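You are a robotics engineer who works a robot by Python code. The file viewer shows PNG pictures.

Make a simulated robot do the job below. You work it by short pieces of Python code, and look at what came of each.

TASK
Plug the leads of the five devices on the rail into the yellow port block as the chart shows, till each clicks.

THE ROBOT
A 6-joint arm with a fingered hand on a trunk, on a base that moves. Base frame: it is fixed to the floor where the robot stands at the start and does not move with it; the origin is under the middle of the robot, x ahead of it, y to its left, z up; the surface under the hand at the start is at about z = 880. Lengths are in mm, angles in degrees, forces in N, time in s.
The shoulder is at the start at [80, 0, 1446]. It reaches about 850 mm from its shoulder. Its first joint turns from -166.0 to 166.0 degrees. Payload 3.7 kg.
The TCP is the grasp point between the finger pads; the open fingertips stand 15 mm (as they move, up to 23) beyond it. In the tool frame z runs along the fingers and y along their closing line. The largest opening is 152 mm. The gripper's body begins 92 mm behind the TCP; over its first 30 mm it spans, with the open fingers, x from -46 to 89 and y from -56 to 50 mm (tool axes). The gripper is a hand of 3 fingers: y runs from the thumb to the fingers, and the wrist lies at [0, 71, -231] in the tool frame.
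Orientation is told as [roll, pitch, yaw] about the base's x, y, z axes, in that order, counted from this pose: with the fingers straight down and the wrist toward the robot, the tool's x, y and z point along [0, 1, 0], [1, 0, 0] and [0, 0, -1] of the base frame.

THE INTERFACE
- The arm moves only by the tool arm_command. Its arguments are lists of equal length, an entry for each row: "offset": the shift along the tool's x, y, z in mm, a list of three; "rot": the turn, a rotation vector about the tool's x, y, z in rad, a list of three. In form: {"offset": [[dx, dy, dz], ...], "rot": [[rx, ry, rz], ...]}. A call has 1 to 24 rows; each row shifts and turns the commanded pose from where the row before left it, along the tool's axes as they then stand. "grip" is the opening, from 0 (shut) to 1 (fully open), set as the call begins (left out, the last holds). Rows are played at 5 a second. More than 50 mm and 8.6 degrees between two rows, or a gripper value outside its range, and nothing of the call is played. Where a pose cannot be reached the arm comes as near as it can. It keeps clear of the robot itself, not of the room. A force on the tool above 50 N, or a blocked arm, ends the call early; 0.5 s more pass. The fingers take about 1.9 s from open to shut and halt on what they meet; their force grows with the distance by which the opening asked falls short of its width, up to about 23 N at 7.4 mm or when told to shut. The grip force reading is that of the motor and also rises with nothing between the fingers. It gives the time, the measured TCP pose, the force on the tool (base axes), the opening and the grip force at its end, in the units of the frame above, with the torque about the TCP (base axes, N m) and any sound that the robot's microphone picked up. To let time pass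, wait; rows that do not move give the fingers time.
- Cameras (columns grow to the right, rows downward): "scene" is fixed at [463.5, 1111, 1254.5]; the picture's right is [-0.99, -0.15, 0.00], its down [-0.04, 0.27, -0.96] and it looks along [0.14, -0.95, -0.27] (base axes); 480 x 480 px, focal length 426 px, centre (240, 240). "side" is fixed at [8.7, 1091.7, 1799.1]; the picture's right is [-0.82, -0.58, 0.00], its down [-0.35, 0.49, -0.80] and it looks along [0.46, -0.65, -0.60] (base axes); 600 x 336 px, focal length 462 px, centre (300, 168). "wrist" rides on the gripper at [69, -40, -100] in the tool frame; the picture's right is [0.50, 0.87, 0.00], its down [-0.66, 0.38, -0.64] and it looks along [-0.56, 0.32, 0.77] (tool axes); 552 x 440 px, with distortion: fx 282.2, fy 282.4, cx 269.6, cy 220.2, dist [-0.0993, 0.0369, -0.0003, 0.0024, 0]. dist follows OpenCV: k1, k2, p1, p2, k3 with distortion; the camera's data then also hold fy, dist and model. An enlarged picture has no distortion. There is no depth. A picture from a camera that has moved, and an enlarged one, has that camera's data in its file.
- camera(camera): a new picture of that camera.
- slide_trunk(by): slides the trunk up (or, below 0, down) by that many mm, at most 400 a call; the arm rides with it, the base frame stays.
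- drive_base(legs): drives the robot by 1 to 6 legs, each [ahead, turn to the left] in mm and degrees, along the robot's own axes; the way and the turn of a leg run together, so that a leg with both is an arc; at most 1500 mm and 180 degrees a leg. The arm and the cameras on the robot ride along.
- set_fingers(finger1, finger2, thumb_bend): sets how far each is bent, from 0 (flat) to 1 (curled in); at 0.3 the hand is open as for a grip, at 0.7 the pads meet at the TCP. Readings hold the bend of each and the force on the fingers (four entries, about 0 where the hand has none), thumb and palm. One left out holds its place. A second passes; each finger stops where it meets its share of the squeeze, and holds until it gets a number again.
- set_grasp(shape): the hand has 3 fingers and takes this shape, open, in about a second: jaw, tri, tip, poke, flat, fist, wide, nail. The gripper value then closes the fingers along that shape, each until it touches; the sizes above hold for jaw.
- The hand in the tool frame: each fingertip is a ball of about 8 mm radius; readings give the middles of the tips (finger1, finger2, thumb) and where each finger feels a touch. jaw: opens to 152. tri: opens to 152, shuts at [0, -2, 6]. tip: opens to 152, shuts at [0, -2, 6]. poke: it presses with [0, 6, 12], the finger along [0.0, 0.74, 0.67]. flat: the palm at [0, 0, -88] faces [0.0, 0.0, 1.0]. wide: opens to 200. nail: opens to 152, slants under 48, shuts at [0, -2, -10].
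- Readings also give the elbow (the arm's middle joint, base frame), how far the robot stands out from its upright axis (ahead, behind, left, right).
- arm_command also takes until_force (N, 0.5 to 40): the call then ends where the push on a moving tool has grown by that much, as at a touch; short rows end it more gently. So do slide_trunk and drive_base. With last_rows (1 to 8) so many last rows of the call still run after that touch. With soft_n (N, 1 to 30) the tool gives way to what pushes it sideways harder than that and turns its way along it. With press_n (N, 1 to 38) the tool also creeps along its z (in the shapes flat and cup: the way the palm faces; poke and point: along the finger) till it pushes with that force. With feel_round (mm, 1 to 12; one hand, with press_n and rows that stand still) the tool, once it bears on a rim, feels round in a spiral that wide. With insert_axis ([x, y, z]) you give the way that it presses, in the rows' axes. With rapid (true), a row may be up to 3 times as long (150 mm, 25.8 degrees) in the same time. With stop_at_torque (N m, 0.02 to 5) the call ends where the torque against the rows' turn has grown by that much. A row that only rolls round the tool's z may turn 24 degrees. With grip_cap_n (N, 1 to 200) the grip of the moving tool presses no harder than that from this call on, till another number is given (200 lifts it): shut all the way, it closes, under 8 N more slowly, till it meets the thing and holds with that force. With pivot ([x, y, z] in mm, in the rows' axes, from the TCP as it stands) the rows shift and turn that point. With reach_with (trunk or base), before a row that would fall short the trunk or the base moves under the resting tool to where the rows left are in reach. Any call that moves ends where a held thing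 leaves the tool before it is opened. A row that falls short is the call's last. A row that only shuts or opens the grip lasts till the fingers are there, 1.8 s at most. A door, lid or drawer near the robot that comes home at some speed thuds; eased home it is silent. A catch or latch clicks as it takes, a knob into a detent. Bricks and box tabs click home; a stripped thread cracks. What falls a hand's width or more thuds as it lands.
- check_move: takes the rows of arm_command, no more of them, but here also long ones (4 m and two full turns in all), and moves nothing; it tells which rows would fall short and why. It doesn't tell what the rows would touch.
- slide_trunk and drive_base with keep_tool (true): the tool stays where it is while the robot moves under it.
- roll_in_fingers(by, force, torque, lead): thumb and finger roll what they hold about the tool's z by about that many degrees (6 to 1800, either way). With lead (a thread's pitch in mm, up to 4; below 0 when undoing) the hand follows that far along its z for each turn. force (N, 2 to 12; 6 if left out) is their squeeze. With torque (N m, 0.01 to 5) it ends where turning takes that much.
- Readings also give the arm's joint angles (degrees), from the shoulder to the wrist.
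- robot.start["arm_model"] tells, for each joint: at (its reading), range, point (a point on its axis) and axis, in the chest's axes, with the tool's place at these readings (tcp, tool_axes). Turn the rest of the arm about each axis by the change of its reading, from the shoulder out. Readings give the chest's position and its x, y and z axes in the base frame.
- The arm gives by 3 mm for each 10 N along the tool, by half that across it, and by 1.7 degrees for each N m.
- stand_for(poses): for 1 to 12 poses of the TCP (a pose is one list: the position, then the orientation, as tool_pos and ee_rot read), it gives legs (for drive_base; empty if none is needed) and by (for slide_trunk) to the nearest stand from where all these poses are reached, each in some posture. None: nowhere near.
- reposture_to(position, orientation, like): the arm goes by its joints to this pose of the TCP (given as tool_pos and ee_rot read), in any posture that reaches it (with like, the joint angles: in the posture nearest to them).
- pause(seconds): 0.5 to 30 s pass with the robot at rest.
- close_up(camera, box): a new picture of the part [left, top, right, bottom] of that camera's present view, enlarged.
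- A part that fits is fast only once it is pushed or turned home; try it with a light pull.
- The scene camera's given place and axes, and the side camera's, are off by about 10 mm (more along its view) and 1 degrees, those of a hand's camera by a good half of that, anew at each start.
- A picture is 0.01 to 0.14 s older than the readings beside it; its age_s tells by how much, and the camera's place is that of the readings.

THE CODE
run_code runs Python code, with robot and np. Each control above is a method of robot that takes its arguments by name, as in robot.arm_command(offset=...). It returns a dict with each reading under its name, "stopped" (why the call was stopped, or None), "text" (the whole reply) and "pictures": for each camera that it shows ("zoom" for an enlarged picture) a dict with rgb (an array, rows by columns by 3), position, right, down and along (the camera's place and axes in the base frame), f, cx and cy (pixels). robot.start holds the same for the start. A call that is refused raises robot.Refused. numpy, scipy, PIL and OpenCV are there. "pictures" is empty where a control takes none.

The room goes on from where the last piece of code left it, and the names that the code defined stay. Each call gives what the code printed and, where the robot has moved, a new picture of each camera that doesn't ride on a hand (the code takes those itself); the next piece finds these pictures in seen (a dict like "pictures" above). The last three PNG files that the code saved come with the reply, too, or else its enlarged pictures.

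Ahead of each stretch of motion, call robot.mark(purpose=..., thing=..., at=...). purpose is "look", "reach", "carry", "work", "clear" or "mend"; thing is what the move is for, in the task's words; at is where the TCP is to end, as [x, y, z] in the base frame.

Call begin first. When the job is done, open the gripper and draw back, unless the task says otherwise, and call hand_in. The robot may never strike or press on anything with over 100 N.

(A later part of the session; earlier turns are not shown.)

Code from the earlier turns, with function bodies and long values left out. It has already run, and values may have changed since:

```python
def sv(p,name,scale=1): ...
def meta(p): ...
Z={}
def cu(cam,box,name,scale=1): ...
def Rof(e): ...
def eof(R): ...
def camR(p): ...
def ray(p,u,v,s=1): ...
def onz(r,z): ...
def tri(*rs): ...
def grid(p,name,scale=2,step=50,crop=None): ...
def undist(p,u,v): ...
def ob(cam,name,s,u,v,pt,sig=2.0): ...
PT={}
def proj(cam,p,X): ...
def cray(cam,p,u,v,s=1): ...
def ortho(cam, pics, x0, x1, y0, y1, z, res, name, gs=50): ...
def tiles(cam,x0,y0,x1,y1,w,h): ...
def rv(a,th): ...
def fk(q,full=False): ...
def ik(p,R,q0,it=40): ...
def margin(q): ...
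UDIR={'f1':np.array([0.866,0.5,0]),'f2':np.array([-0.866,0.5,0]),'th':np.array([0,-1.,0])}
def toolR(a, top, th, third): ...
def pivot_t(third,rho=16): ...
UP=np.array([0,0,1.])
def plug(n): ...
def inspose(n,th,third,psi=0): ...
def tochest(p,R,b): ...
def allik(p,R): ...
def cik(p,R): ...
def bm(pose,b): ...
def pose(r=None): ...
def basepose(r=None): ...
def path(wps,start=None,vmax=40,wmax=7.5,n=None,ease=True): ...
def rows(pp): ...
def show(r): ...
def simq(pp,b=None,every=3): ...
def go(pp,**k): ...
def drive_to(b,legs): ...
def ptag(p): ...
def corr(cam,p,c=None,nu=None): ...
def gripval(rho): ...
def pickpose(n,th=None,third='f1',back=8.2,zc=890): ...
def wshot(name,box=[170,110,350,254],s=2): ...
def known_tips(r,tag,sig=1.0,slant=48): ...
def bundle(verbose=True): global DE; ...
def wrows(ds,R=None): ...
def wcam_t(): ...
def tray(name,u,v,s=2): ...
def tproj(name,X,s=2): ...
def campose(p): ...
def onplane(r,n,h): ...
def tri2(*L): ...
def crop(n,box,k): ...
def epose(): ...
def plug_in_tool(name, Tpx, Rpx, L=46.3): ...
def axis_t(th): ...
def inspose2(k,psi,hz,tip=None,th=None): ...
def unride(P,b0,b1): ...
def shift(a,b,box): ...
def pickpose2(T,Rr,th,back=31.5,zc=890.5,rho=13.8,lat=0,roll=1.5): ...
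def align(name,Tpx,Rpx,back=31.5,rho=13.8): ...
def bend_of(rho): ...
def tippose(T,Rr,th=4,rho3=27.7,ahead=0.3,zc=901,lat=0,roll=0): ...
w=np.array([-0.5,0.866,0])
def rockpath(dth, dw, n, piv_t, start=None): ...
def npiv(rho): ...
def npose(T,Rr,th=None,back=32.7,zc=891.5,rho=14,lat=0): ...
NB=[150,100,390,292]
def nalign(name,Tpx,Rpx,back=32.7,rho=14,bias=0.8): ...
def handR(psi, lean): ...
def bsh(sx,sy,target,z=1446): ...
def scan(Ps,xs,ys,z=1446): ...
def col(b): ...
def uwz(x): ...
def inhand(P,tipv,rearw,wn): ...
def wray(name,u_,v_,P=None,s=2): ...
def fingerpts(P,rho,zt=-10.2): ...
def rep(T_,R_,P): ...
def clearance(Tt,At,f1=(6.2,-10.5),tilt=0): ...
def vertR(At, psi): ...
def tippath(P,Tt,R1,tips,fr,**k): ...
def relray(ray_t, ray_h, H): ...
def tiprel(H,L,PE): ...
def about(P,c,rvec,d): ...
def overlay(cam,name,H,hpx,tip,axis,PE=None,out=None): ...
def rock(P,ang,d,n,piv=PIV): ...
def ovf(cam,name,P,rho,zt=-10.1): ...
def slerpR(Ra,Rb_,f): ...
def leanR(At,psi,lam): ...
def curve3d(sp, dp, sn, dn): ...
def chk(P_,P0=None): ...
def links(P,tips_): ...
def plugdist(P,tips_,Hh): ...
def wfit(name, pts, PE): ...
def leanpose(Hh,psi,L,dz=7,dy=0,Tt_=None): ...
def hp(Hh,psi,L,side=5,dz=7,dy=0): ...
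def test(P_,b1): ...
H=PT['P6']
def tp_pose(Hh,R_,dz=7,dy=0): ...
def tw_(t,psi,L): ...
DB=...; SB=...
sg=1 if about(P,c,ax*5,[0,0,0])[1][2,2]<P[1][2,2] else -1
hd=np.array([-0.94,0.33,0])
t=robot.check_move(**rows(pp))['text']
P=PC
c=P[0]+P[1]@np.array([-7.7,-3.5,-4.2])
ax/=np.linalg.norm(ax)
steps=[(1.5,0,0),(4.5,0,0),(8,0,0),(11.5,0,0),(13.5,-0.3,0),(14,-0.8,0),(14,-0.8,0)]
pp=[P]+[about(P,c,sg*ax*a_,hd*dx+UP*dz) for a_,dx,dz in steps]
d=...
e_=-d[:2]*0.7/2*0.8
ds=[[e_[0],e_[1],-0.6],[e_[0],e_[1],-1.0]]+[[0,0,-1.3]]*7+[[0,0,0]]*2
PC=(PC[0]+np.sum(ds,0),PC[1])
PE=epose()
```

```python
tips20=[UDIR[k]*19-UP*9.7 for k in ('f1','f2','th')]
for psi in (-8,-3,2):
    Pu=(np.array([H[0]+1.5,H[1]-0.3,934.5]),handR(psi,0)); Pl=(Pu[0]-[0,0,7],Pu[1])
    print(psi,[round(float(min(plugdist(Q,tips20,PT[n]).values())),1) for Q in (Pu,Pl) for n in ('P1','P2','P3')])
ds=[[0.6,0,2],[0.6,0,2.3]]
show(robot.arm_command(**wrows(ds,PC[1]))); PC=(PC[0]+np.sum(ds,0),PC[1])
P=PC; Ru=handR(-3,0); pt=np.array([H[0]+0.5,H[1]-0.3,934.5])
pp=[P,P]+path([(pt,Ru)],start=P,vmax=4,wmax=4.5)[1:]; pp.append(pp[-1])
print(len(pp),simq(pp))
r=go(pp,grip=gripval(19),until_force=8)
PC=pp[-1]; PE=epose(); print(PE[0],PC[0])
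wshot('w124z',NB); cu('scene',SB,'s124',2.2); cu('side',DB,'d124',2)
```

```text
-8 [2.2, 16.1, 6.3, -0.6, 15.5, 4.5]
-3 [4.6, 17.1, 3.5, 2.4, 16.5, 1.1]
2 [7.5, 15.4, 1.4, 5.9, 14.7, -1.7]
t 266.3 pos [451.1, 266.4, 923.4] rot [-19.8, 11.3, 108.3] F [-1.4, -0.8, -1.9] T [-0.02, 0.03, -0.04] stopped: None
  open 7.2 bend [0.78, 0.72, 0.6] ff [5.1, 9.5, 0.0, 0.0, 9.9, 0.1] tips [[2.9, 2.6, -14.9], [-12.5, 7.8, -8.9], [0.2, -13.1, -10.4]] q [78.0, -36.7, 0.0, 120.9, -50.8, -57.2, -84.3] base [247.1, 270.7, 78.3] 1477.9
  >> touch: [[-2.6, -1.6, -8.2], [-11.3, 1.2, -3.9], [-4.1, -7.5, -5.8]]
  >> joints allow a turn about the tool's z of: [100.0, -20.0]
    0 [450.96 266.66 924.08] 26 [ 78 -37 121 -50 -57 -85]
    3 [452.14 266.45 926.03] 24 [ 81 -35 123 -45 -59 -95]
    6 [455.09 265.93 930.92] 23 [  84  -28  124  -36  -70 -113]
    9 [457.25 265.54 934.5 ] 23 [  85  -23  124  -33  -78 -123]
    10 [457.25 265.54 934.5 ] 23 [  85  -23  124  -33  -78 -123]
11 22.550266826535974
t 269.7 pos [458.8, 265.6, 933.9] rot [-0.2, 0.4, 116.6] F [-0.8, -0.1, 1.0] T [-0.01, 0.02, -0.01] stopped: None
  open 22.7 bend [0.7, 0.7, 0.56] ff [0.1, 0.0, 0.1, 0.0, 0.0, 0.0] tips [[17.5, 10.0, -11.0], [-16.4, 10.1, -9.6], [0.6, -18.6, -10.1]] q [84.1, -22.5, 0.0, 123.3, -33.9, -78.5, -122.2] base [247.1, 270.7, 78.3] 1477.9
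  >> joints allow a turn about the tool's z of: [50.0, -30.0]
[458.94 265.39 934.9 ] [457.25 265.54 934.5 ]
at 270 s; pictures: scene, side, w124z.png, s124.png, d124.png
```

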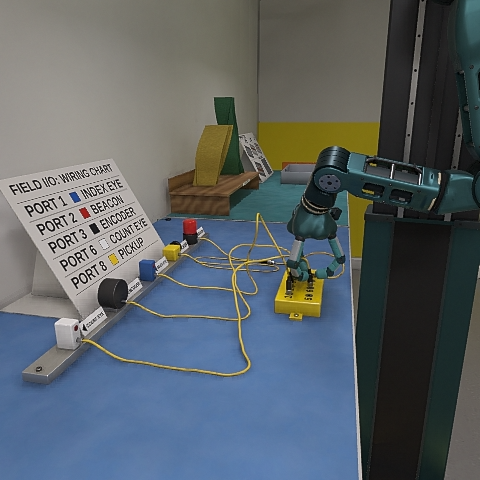

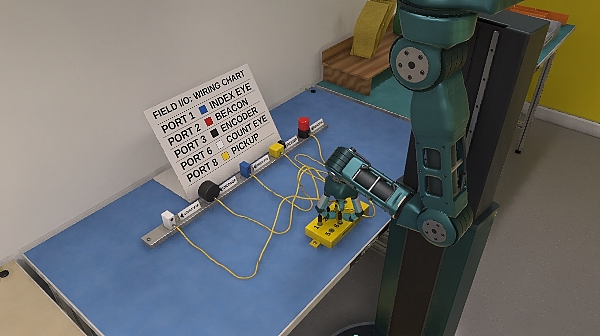

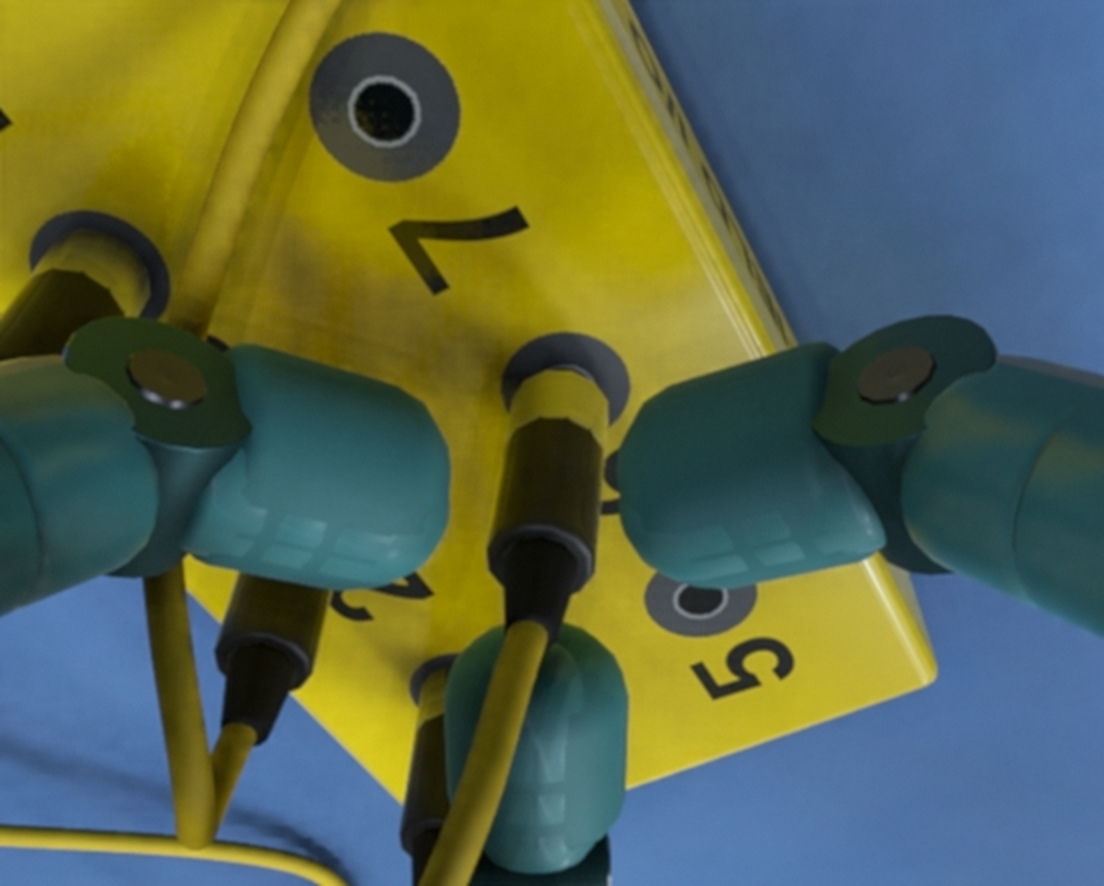

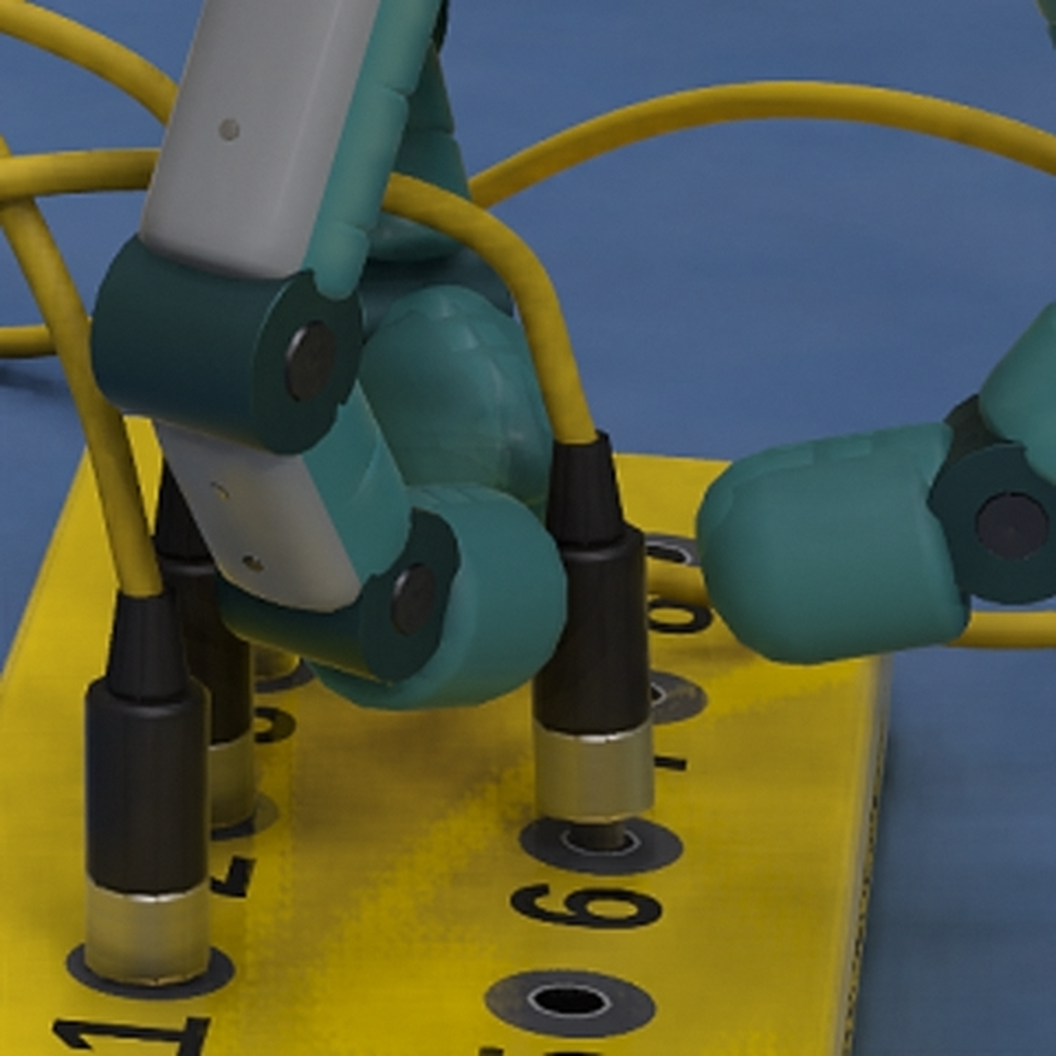

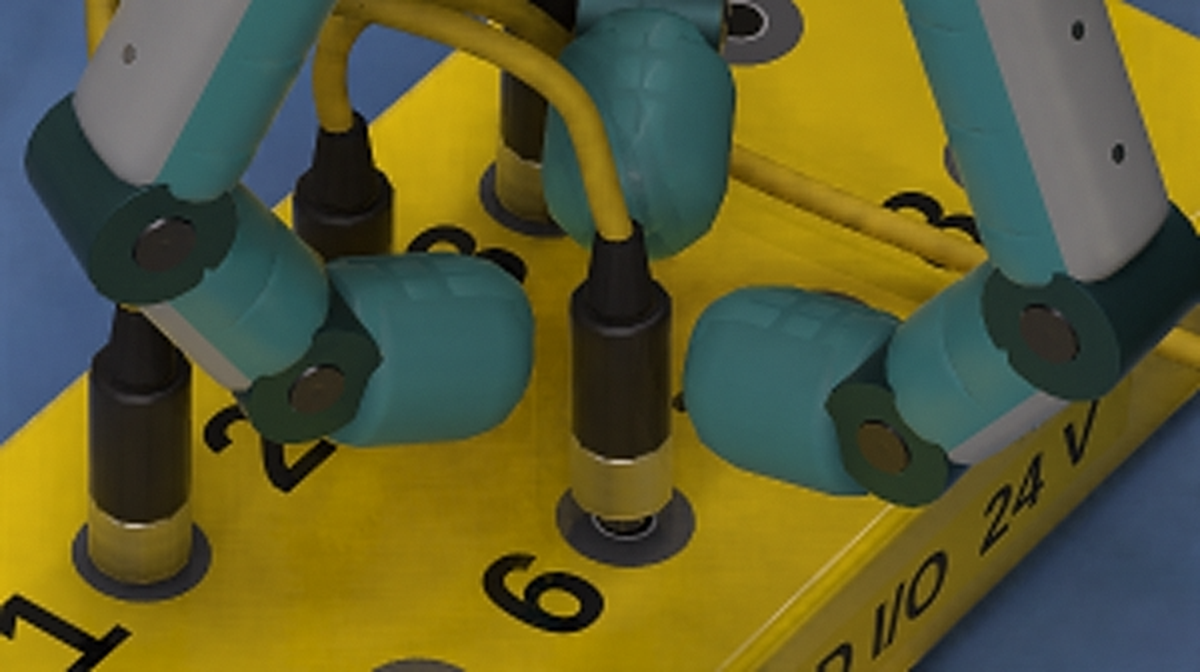

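```python
d=tiprel(H,[('scene','s124',(580,438),(601,841)),('side','d124',(618,230),(625,516)),('wrist','w124z',(530,630),(566,391))],PE)
PW=wfit('w124z',[('P6',(566,391)),('P7',(385,111)),('P5',(700,599))],PE)
cor=PE[1]@np.array([0.6,1.04,0]); hc=PW[0]-cor-H; print('hand centre',hc)
g=d[:2]*0.77; m1=(g-hc[:2])*0.7; m2=-(hc[:2]+m1)*1.0+[-0.6,0]
print(g,m1,m2)
ds=[[m1[0],m1[1],-0.7],[0,0,-0.4],[0,0,0],[0,0,0],[m2[0]*.3,m2[1]*.3,-0.1],[m2[0]*.4,m2[1]*.4,-0.1],[m2[0]*.3,m2[1]*.3,-0.1],[0,0,0],[0,0,0]]
r=show(robot.arm_command(**wrows(ds,PC[1]),grip=0,grip_cap_n=18))
PC=(PC[0]+np.sum(ds,0),PC[1]); PE=epose(); print(PE[0],PC[0])
wshot('w125z',NB); cu('scene',SB,'s125',2.2); cu('side',DB,'d125',2)
```

```text
tip-hole [ 3.86 -0.96 41.62] res [0.18 0.26 0.17]
shift [-0.33 -0.47  0.71] res [-0.4 -0.1 -0.4  0.4  1.  -0.4]
hand centre [ 2.87 -1.58 25.18]
[ 2.97 -0.74] [0.07 0.59] [-3.54  0.99]
t 272.5 pos [455.6, 266.6, 934.7] rot [-0.3, 0.5, 116.6] F [0.9, -2.0, 2.4] T [-0.02, -0.04, 0.01] stopped: None
  open 5.7 bend [0.73, 0.73, 0.92] ff [16.6, 15.1, 0.0, 0.0, 17.0, 0.1] tips [[9.7, 5.9, -9.4], [-9.9, 6.2, -10.0], [0.4, -10.9, -11.7]] q [83.8, -23.1, 0.0, 123.5, -34.1, -78.1, -121.7] base [247.1, 270.7, 78.3] 1477.9
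  >> mean force: [0.55, -1.0, 2.43]
  >> touch: [[4.8, 2.8, -5.0], [-6.6, 3.6, -5.2], [0.2, -6.2, -6.4]]
  >> joints allow a turn about the tool's z of: [50.0, -30.0]
[456.42 266.84 934.27] [453.78 267.13 933.1 ]
at 273 s; pictures: scene, side, w125z.png, s125.png, d125.png
```

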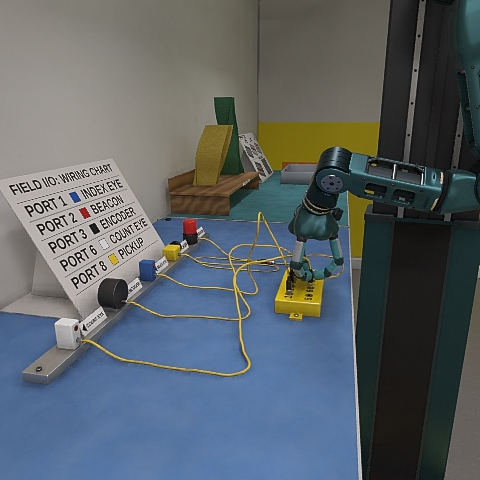

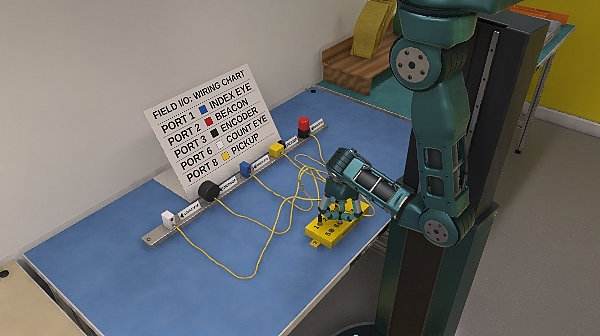

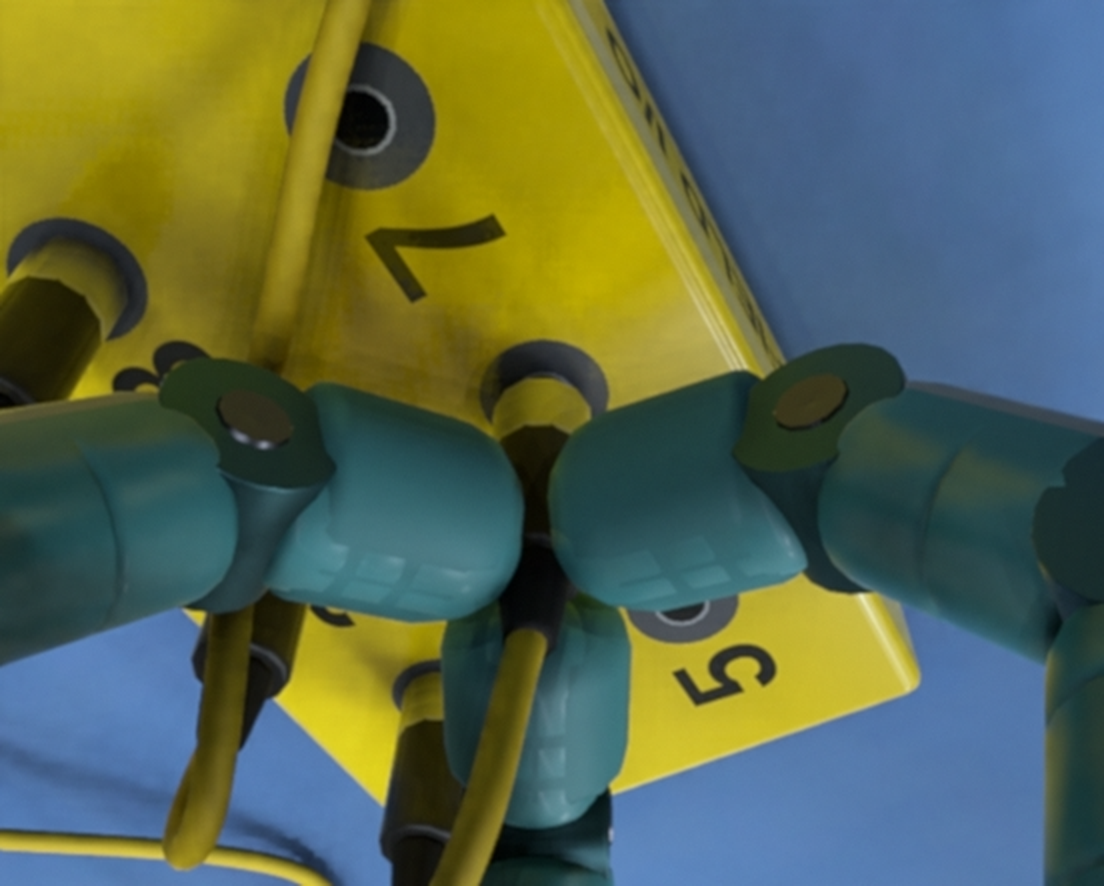

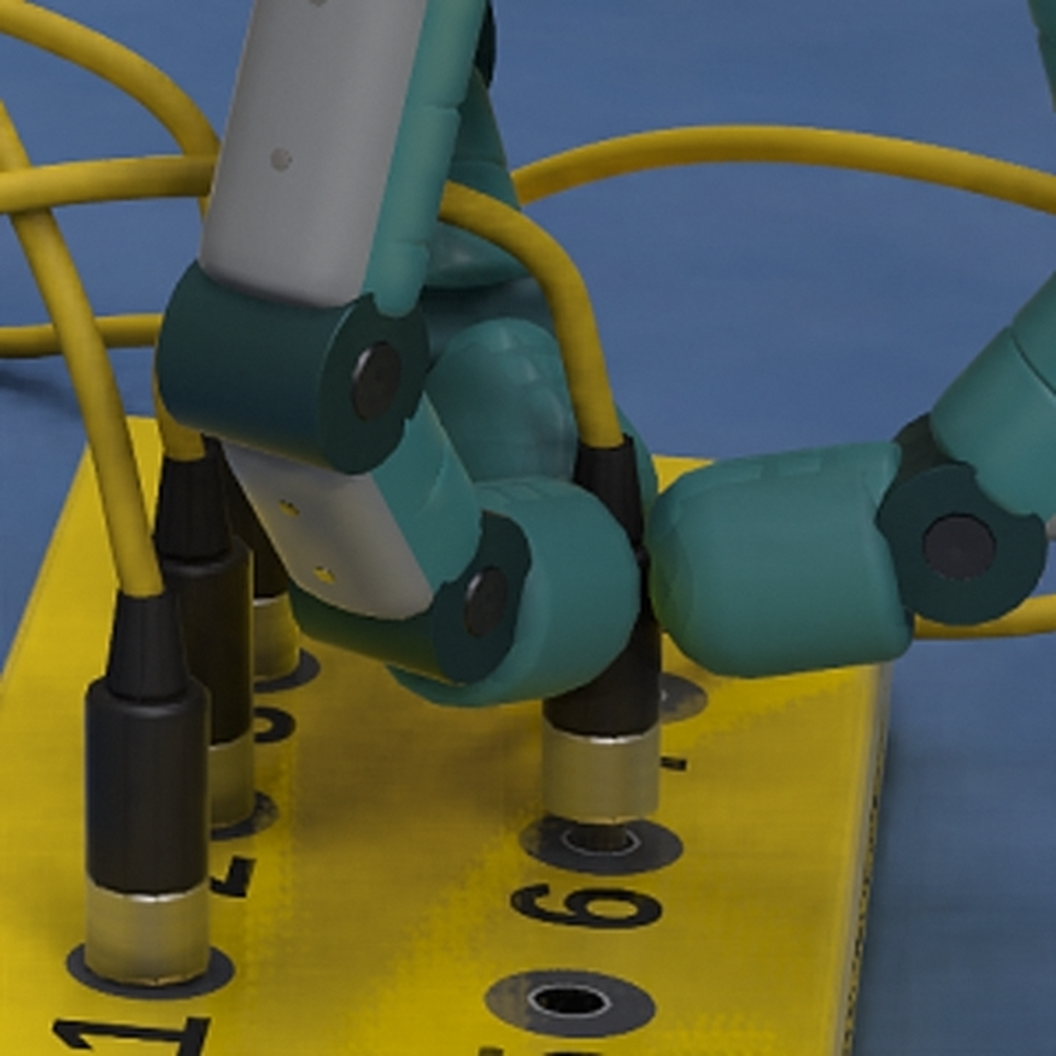

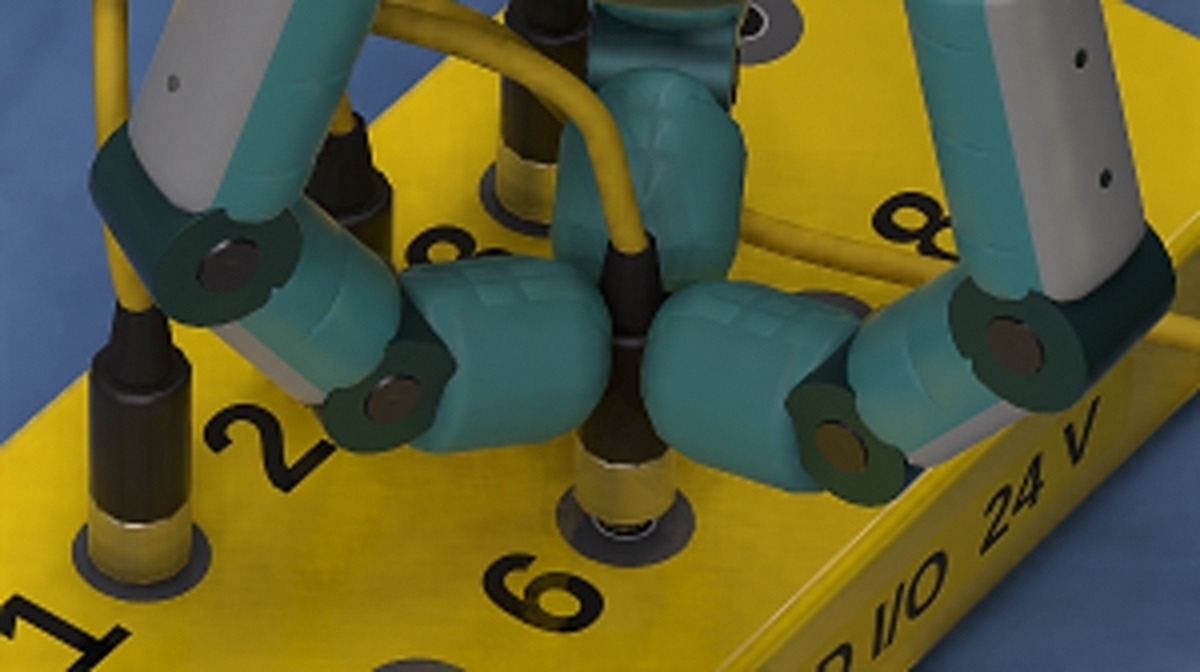

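```python
d=tiprel(H,[('scene','s125',(606,442),(601,841)),('side','d125',(630,245),(625,516)),('wrist','w125z',(528,640),(544,399))],PE)
e_=-d[:2]*0.75/2*0.7
ds=[[e_[0],e_[1],-0.6],[e_[0],e_[1],-1.0]]+[[0,0,-1.3]]*7+[[0,0,0]]*2
robot.mark(purpose='work',thing="press count eye's plug home in port 6",at=[457,266,927])
r=show(robot.arm_command(**wrows(ds,PC[1]),until_force=22))
PC=(PC[0]+np.sum(ds,0),PC[1]); PE=epose(); print(PE[0],PC[0])
wshot('w126z',NB); cu('scene',SB,'s126',2.2); cu('side',DB,'d126',2)
```

```text
tip-hole [ 1.43  0.36 41.73] res [0.29 0.31 0.18]
t 274.9 pos [455.5, 266.5, 927.9] rot [-0.5, 0.7, 116.7] F [0.0, 0.9, 13.6] T [-0.01, -0.03, -0.01] stopped: None
  open 6.6 bend [0.74, 0.74, 0.92] ff [19.6, 19.5, 0.1, 0.0, 20.4, 0.0] tips [[9.7, 5.9, -9.4], [-11.1, 6.6, -9.9], [0.4, -10.9, -11.7]] q [83.9, -23.4, 0.0, 122.5, -34.3, -76.7, -120.8] base [247.1, 270.7, 78.3] 1477.7
  >> mean force: [0.6, 0.03, 14.48]
  >> touch: [[4.4, 3.0, -4.8], [-5.5, 3.2, -4.5], [0.2, -6.3, -5.8]]
  >> joints allow a turn about the tool's z of: [50.0, -30.0]
  >> heard: snap
[455.84 266.61 928.63] [453.03 266.93 922.4 ]
at 275 s; pictures: scene, side, w126z.png, s126.png, d126.png
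```

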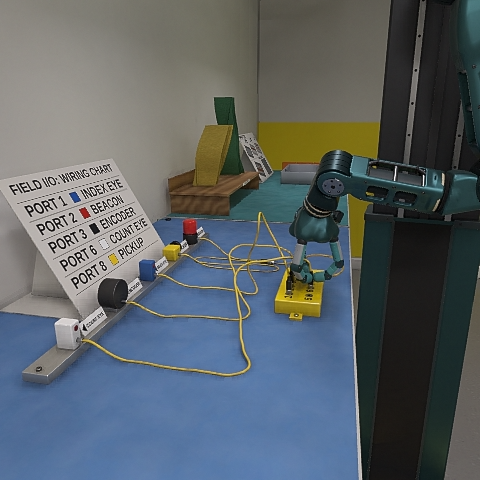

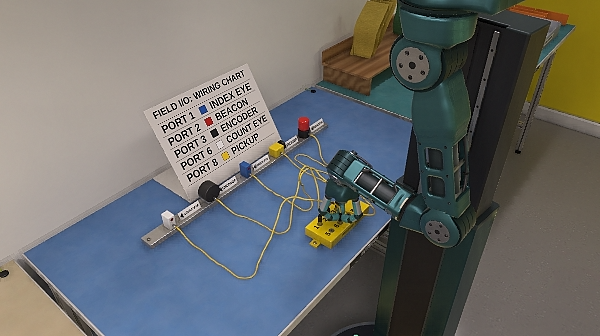

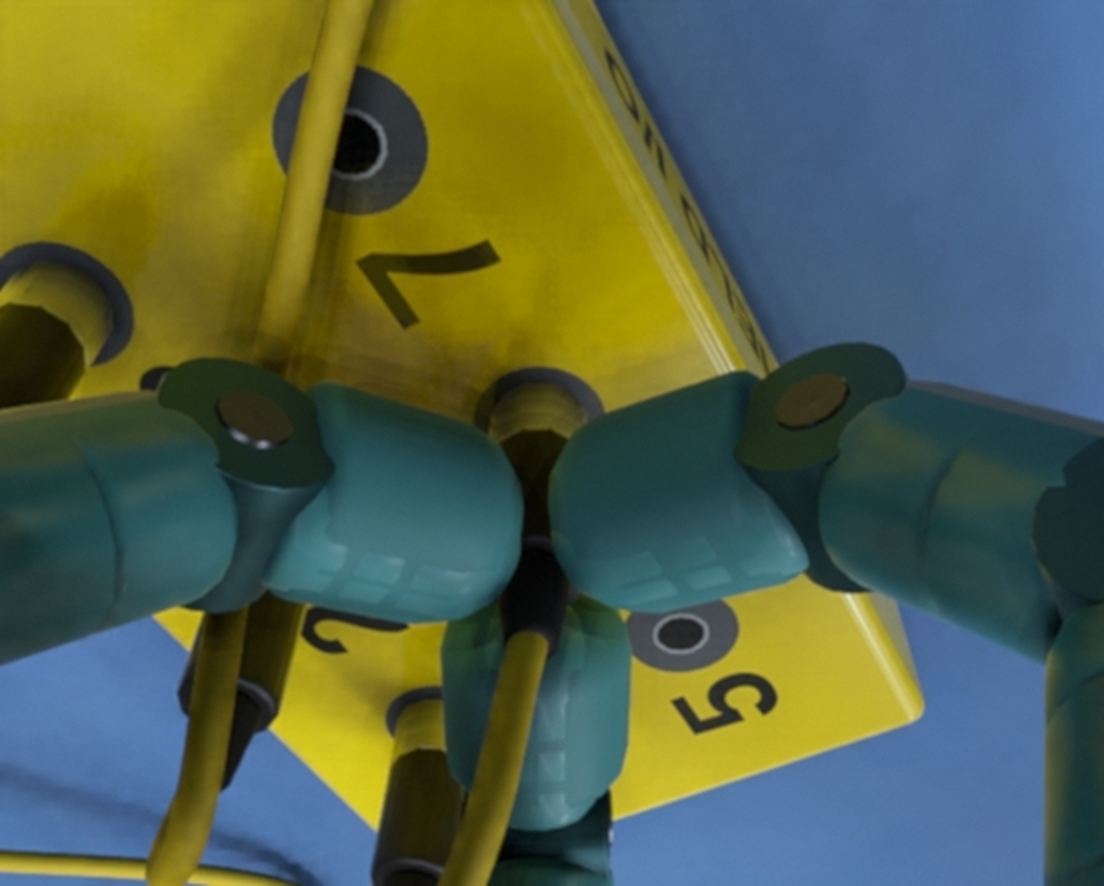

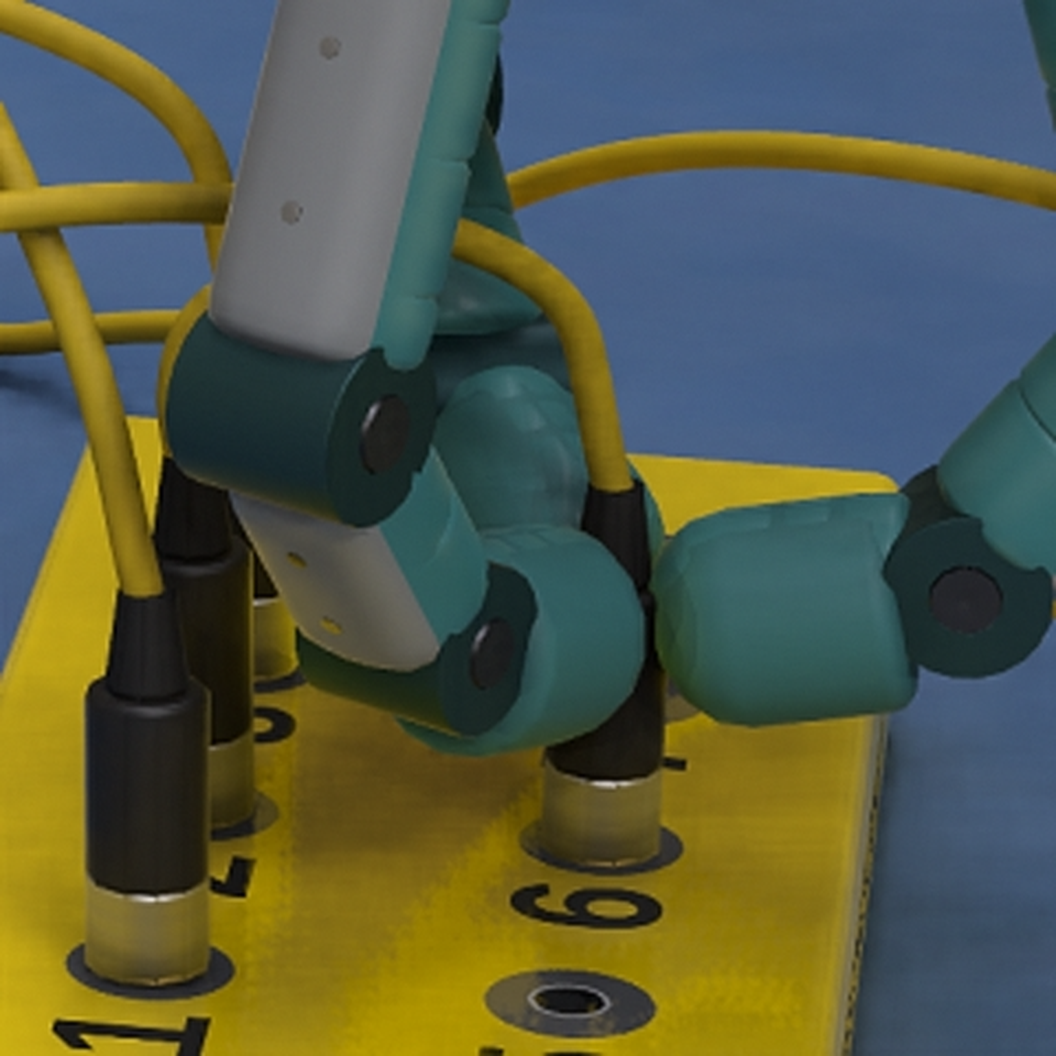

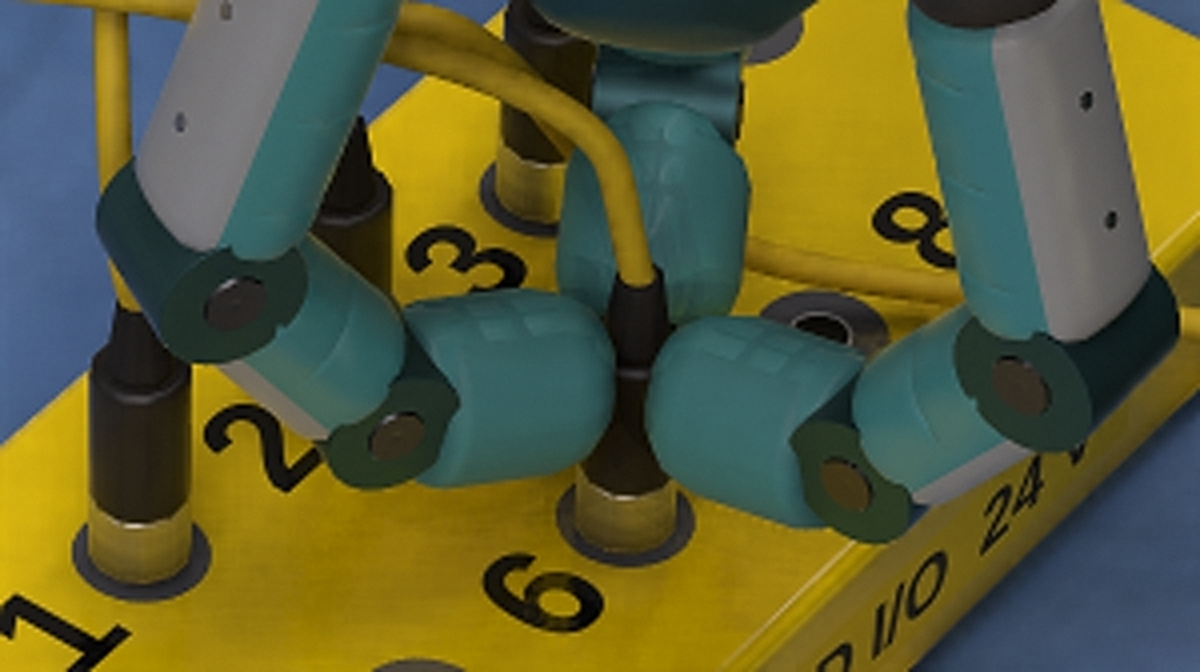

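```python
ds=[[0.4,0,1.5],[0.5,0,2.3],[0.3,0,2.3],[0,0,2.0],[0,0,1.5],[0,0,1.0],[0,0,0],[0,0,0],[0,0,0]]
robot.mark(purpose='work',thing="light pull on count eye's plug",at=[457,266,931])
r=show(robot.arm_command(**wrows(ds,PC[1])))
PC=(PC[0]+np.sum(ds,0),PC[1]); PE=epose(); print(PE[0],PC[0])
cu('scene',SB,'s127',2.2); cu('scene',[170,210,300,300],'s127b',2.2); cu('side',[290,135,400,235],'d127b',2)
```

```text
t 277.6 pos [455.9, 266.4, 932.5] rot [-0.1, 0.4, 116.6] F [-0.6, 0.7, -0.6] T [0.02, 0.0, 0.06] stopped: None
  open 4.2 bend [0.74, 0.73, 0.61] ff [10.4, 9.6, 0.0, 0.1, 9.6, 0.0] tips [[9.0, 4.5, -8.9], [-11.6, 6.2, -9.3], [0.2, -11.4, -10.3]] q [84.0, -23.2, 0.0, 123.4, -34.0, -77.9, -121.8] base [247.1, 270.7, 78.3] 1477.0
  >> mean force: [-0.69, 0.2, -0.01]
  >> touch: [[5.1, 1.7, -3.0], [-6.6, 3.0, -2.5], [0.4, -6.0, -3.3]]
  >> joints allow a turn about the tool's z of: [50.0, -30.0]
[456.05 266.79 932.5 ] [454.23 266.93 933.  ]
at 278 s; pictures: scene, side, s127.png, s127b.png, d127b.png
```

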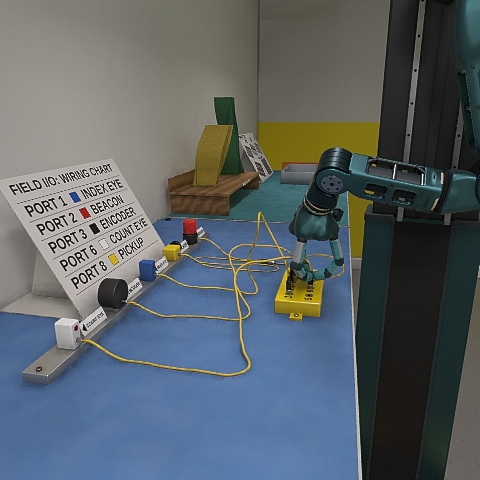

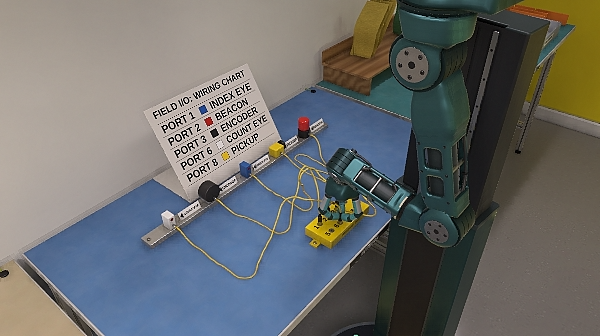

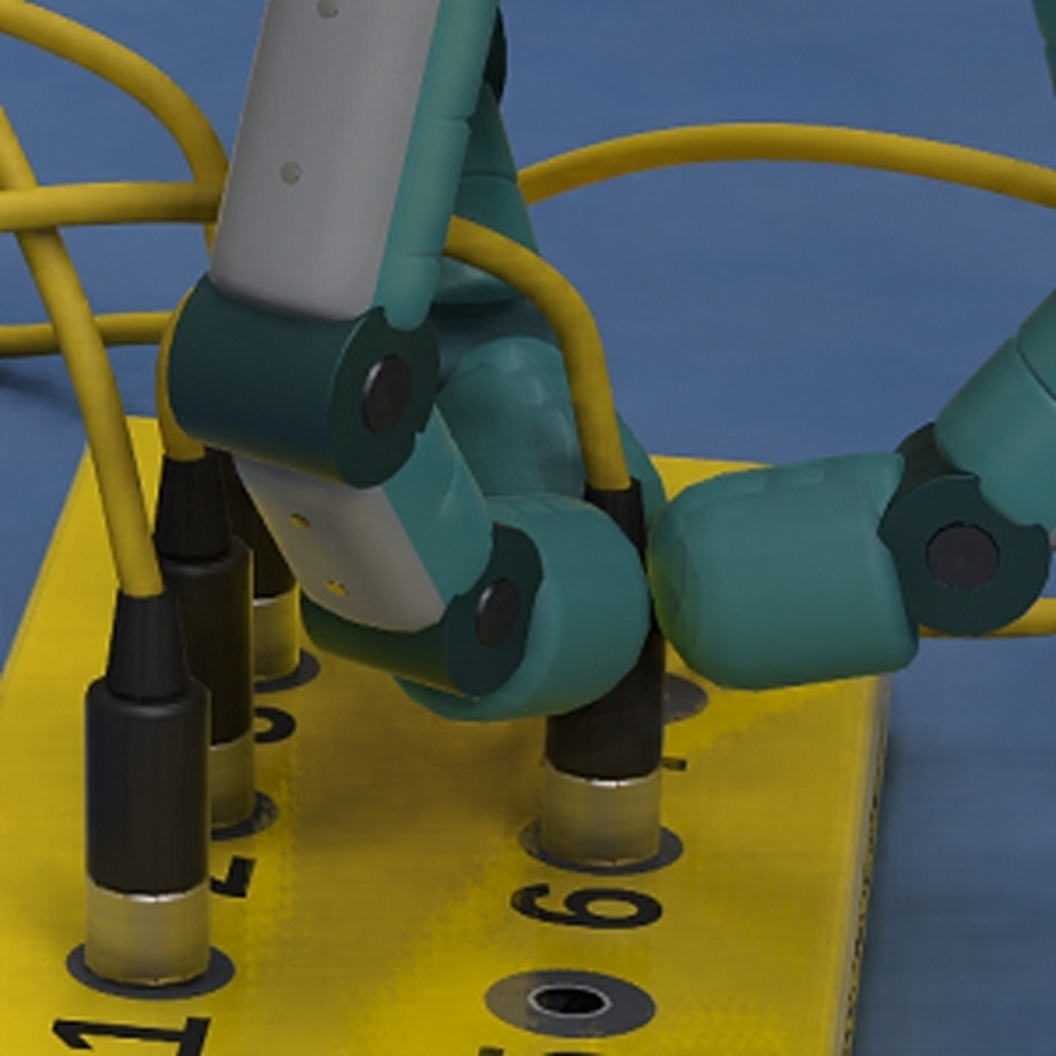

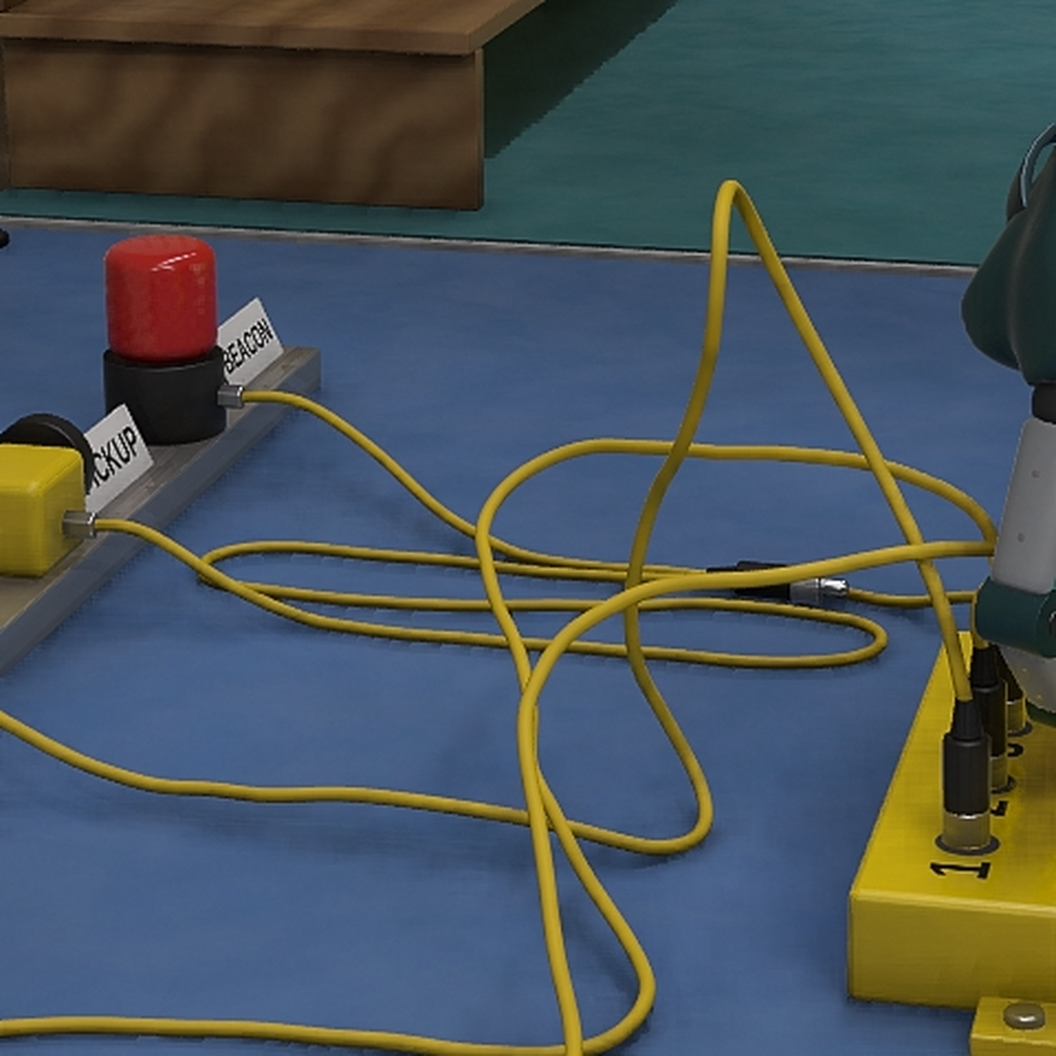

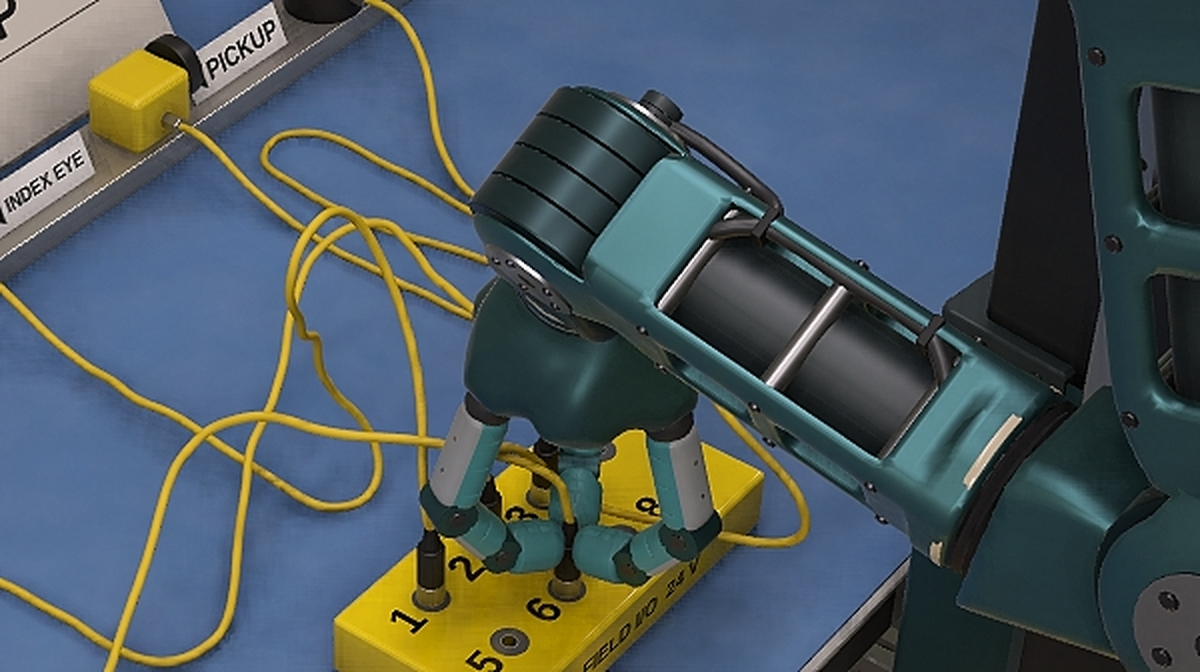

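```python
cu('scene',[250,248,284,282],'s128',2.2)
Ty=onz(cray('scene',Z['s127b'],848,588,2.2),886.8); Ry=onz(cray('scene',Z['s127b'],708,575,2.2),886.8); print(Ty,Ry)
print(tri2(('scene','s109b',397,467,2.2),('side','d109b',660,182,2)),tri2(('scene','s109b',267,457,2.2),('side','d109b',585,145,2)))
H8=PT['P8']; b0=basepose()
Tq=np.array([559,66,886.8]); Rq=np.array([603,48,886.8]); PGq=npose(Tq,Rq,th=31,back=35,zc=892.2)
for s in (0,50,80,110):
    b1=drive_to(b0,[(-s,0)]); bl=(b1[0],b1[1],b1[2],b1[3]-60)
    m,q=bm(PGq,b1); m2,q2=bm(PGq,bl); print(s,'pick',round(m),None if q is None else q.round(),round(m2),None if q2 is None else q2.round())
    for psi in (-35,-25,-15,-5):
        print('    ',psi,[test(tp_pose(H8,handR(psi,L),7,0),b1) for L in (38,43,48)],test((H8+[0,0,20],handR(psi,0)),b1))
```

```text
[548.96  49.52 886.8 ] [595.06  43.31 886.8 ]
(array([553.7 ,  48.15, 887.38]), [np.float64(0.010761663757631185), np.float64(0.010761663757668688)]) (array([599.43,  42.32, 886.36]), [np.float64(0.5802302295609487), np.float64(0.580230229560857)])
0 pick -99 None 26 [ 111.   41.   40.  -35.  -83. -135.]
     -35 [(32, 92, -33, 'BODY'), (31, 88, -35, 'BODY'), (30, 83, -35, 'BODY')] (28, 103, -13, 'ok')
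     -25 [(30, 109, -35, 'BODY'), (29, 111, -37, 'BODY'), (28, 113, -38, 'BODY')] (29, 105, -15, 'ok')
     -15 [(28, 130, -35, 'BODY'), (10, 138, -36, 'BODY'), (16, 147, -37, 'BODY')] (28, 107, -17, 'ok')
     -5 [(17, 147, -33, 'LIM'), (8, 156, -33, 'BODY'), (-1, 164, -32, 'BODY')] (27, 110, -18, 'ok')
50 pick -99 None 25 [ 105.   36.   49.  -34.  -90. -133.]
     -35 [(31, 63, -31, 'ok'), (26, 56, -32, 'ok'), (20, 49, -32, 'ok')] (20, 90, -14, 'ok')
     -25 [(30, 72, -36, 'ok'), (29, 66, -37, 'ok'), (28, 57, -37, 'ok')] (27, 90, -17, 'ok')
     -15 [(27, 92, -38, 'BODY'), (26, 92, -40, 'BODY'), (25, 92, -41, 'BODY')] (26, 92, -18, 'ok')
     -5 [(27, 120, -39, 'BODY'), (26, 131, -39, 'BODY'), (18, 146, -39, 'BODY')] (25, 94, -20, 'ok')
80 pick -99 None 22 [ 102.   34.   53.  -34.  -93. -131.]
     -35 [(19, 50, -29, 'ok'), (14, 44, -29, 'BODY'), (9, 37, -29, 'BODY')] (15, 82, -14, 'ok')
     -25 [(32, 54, -33, 'ok'), (27, 47, -34, 'ok'), (20, 38, -34, 'BODY')] (21, 82, -16, 'ok')
     -15 [(28, 66, -37, 'ok'), (27, 58, -39, 'ok'), (26, 48, -39, 'ok')] (27, 83, -18, 'ok')
     -5 [(26, 91, -40, 'ok'), (24, 94, -41, 'ok'), (23, 100, -42, 'BODY')] (25, 84, -20, 'ok')
110 pick 12 [  98.   40.   26.  -34.  -79. -116.] 19 [  98.   33.   55.  -34.  -96. -128.]
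     -35 [(9, 41, -25, 'BODY'), (5, 35, -25, 'BODY'), (1, 29, -25, 'BODY')] (9, 74, -13, 'ok')
     -25 [(20, 42, -30, 'BODY'), (15, 35, -30, 'BODY'), (9, 27, -30, 'BODY')] (16, 73, -15, 'ok')
     -15 [(31, 47, -35, 'ok'), (29, 38, -35, 'BODY'), (21, 28, -36, 'BODY')] (23, 74, -17, 'ok')
     -5 [(27, 60, -39, 'ok'), (26, 53, -40, 'ok'), (25, 41, -40, 'BODY')] (26, 75, -19, 'ok')
at 278 s; pictures: scene, side, s128.png
```

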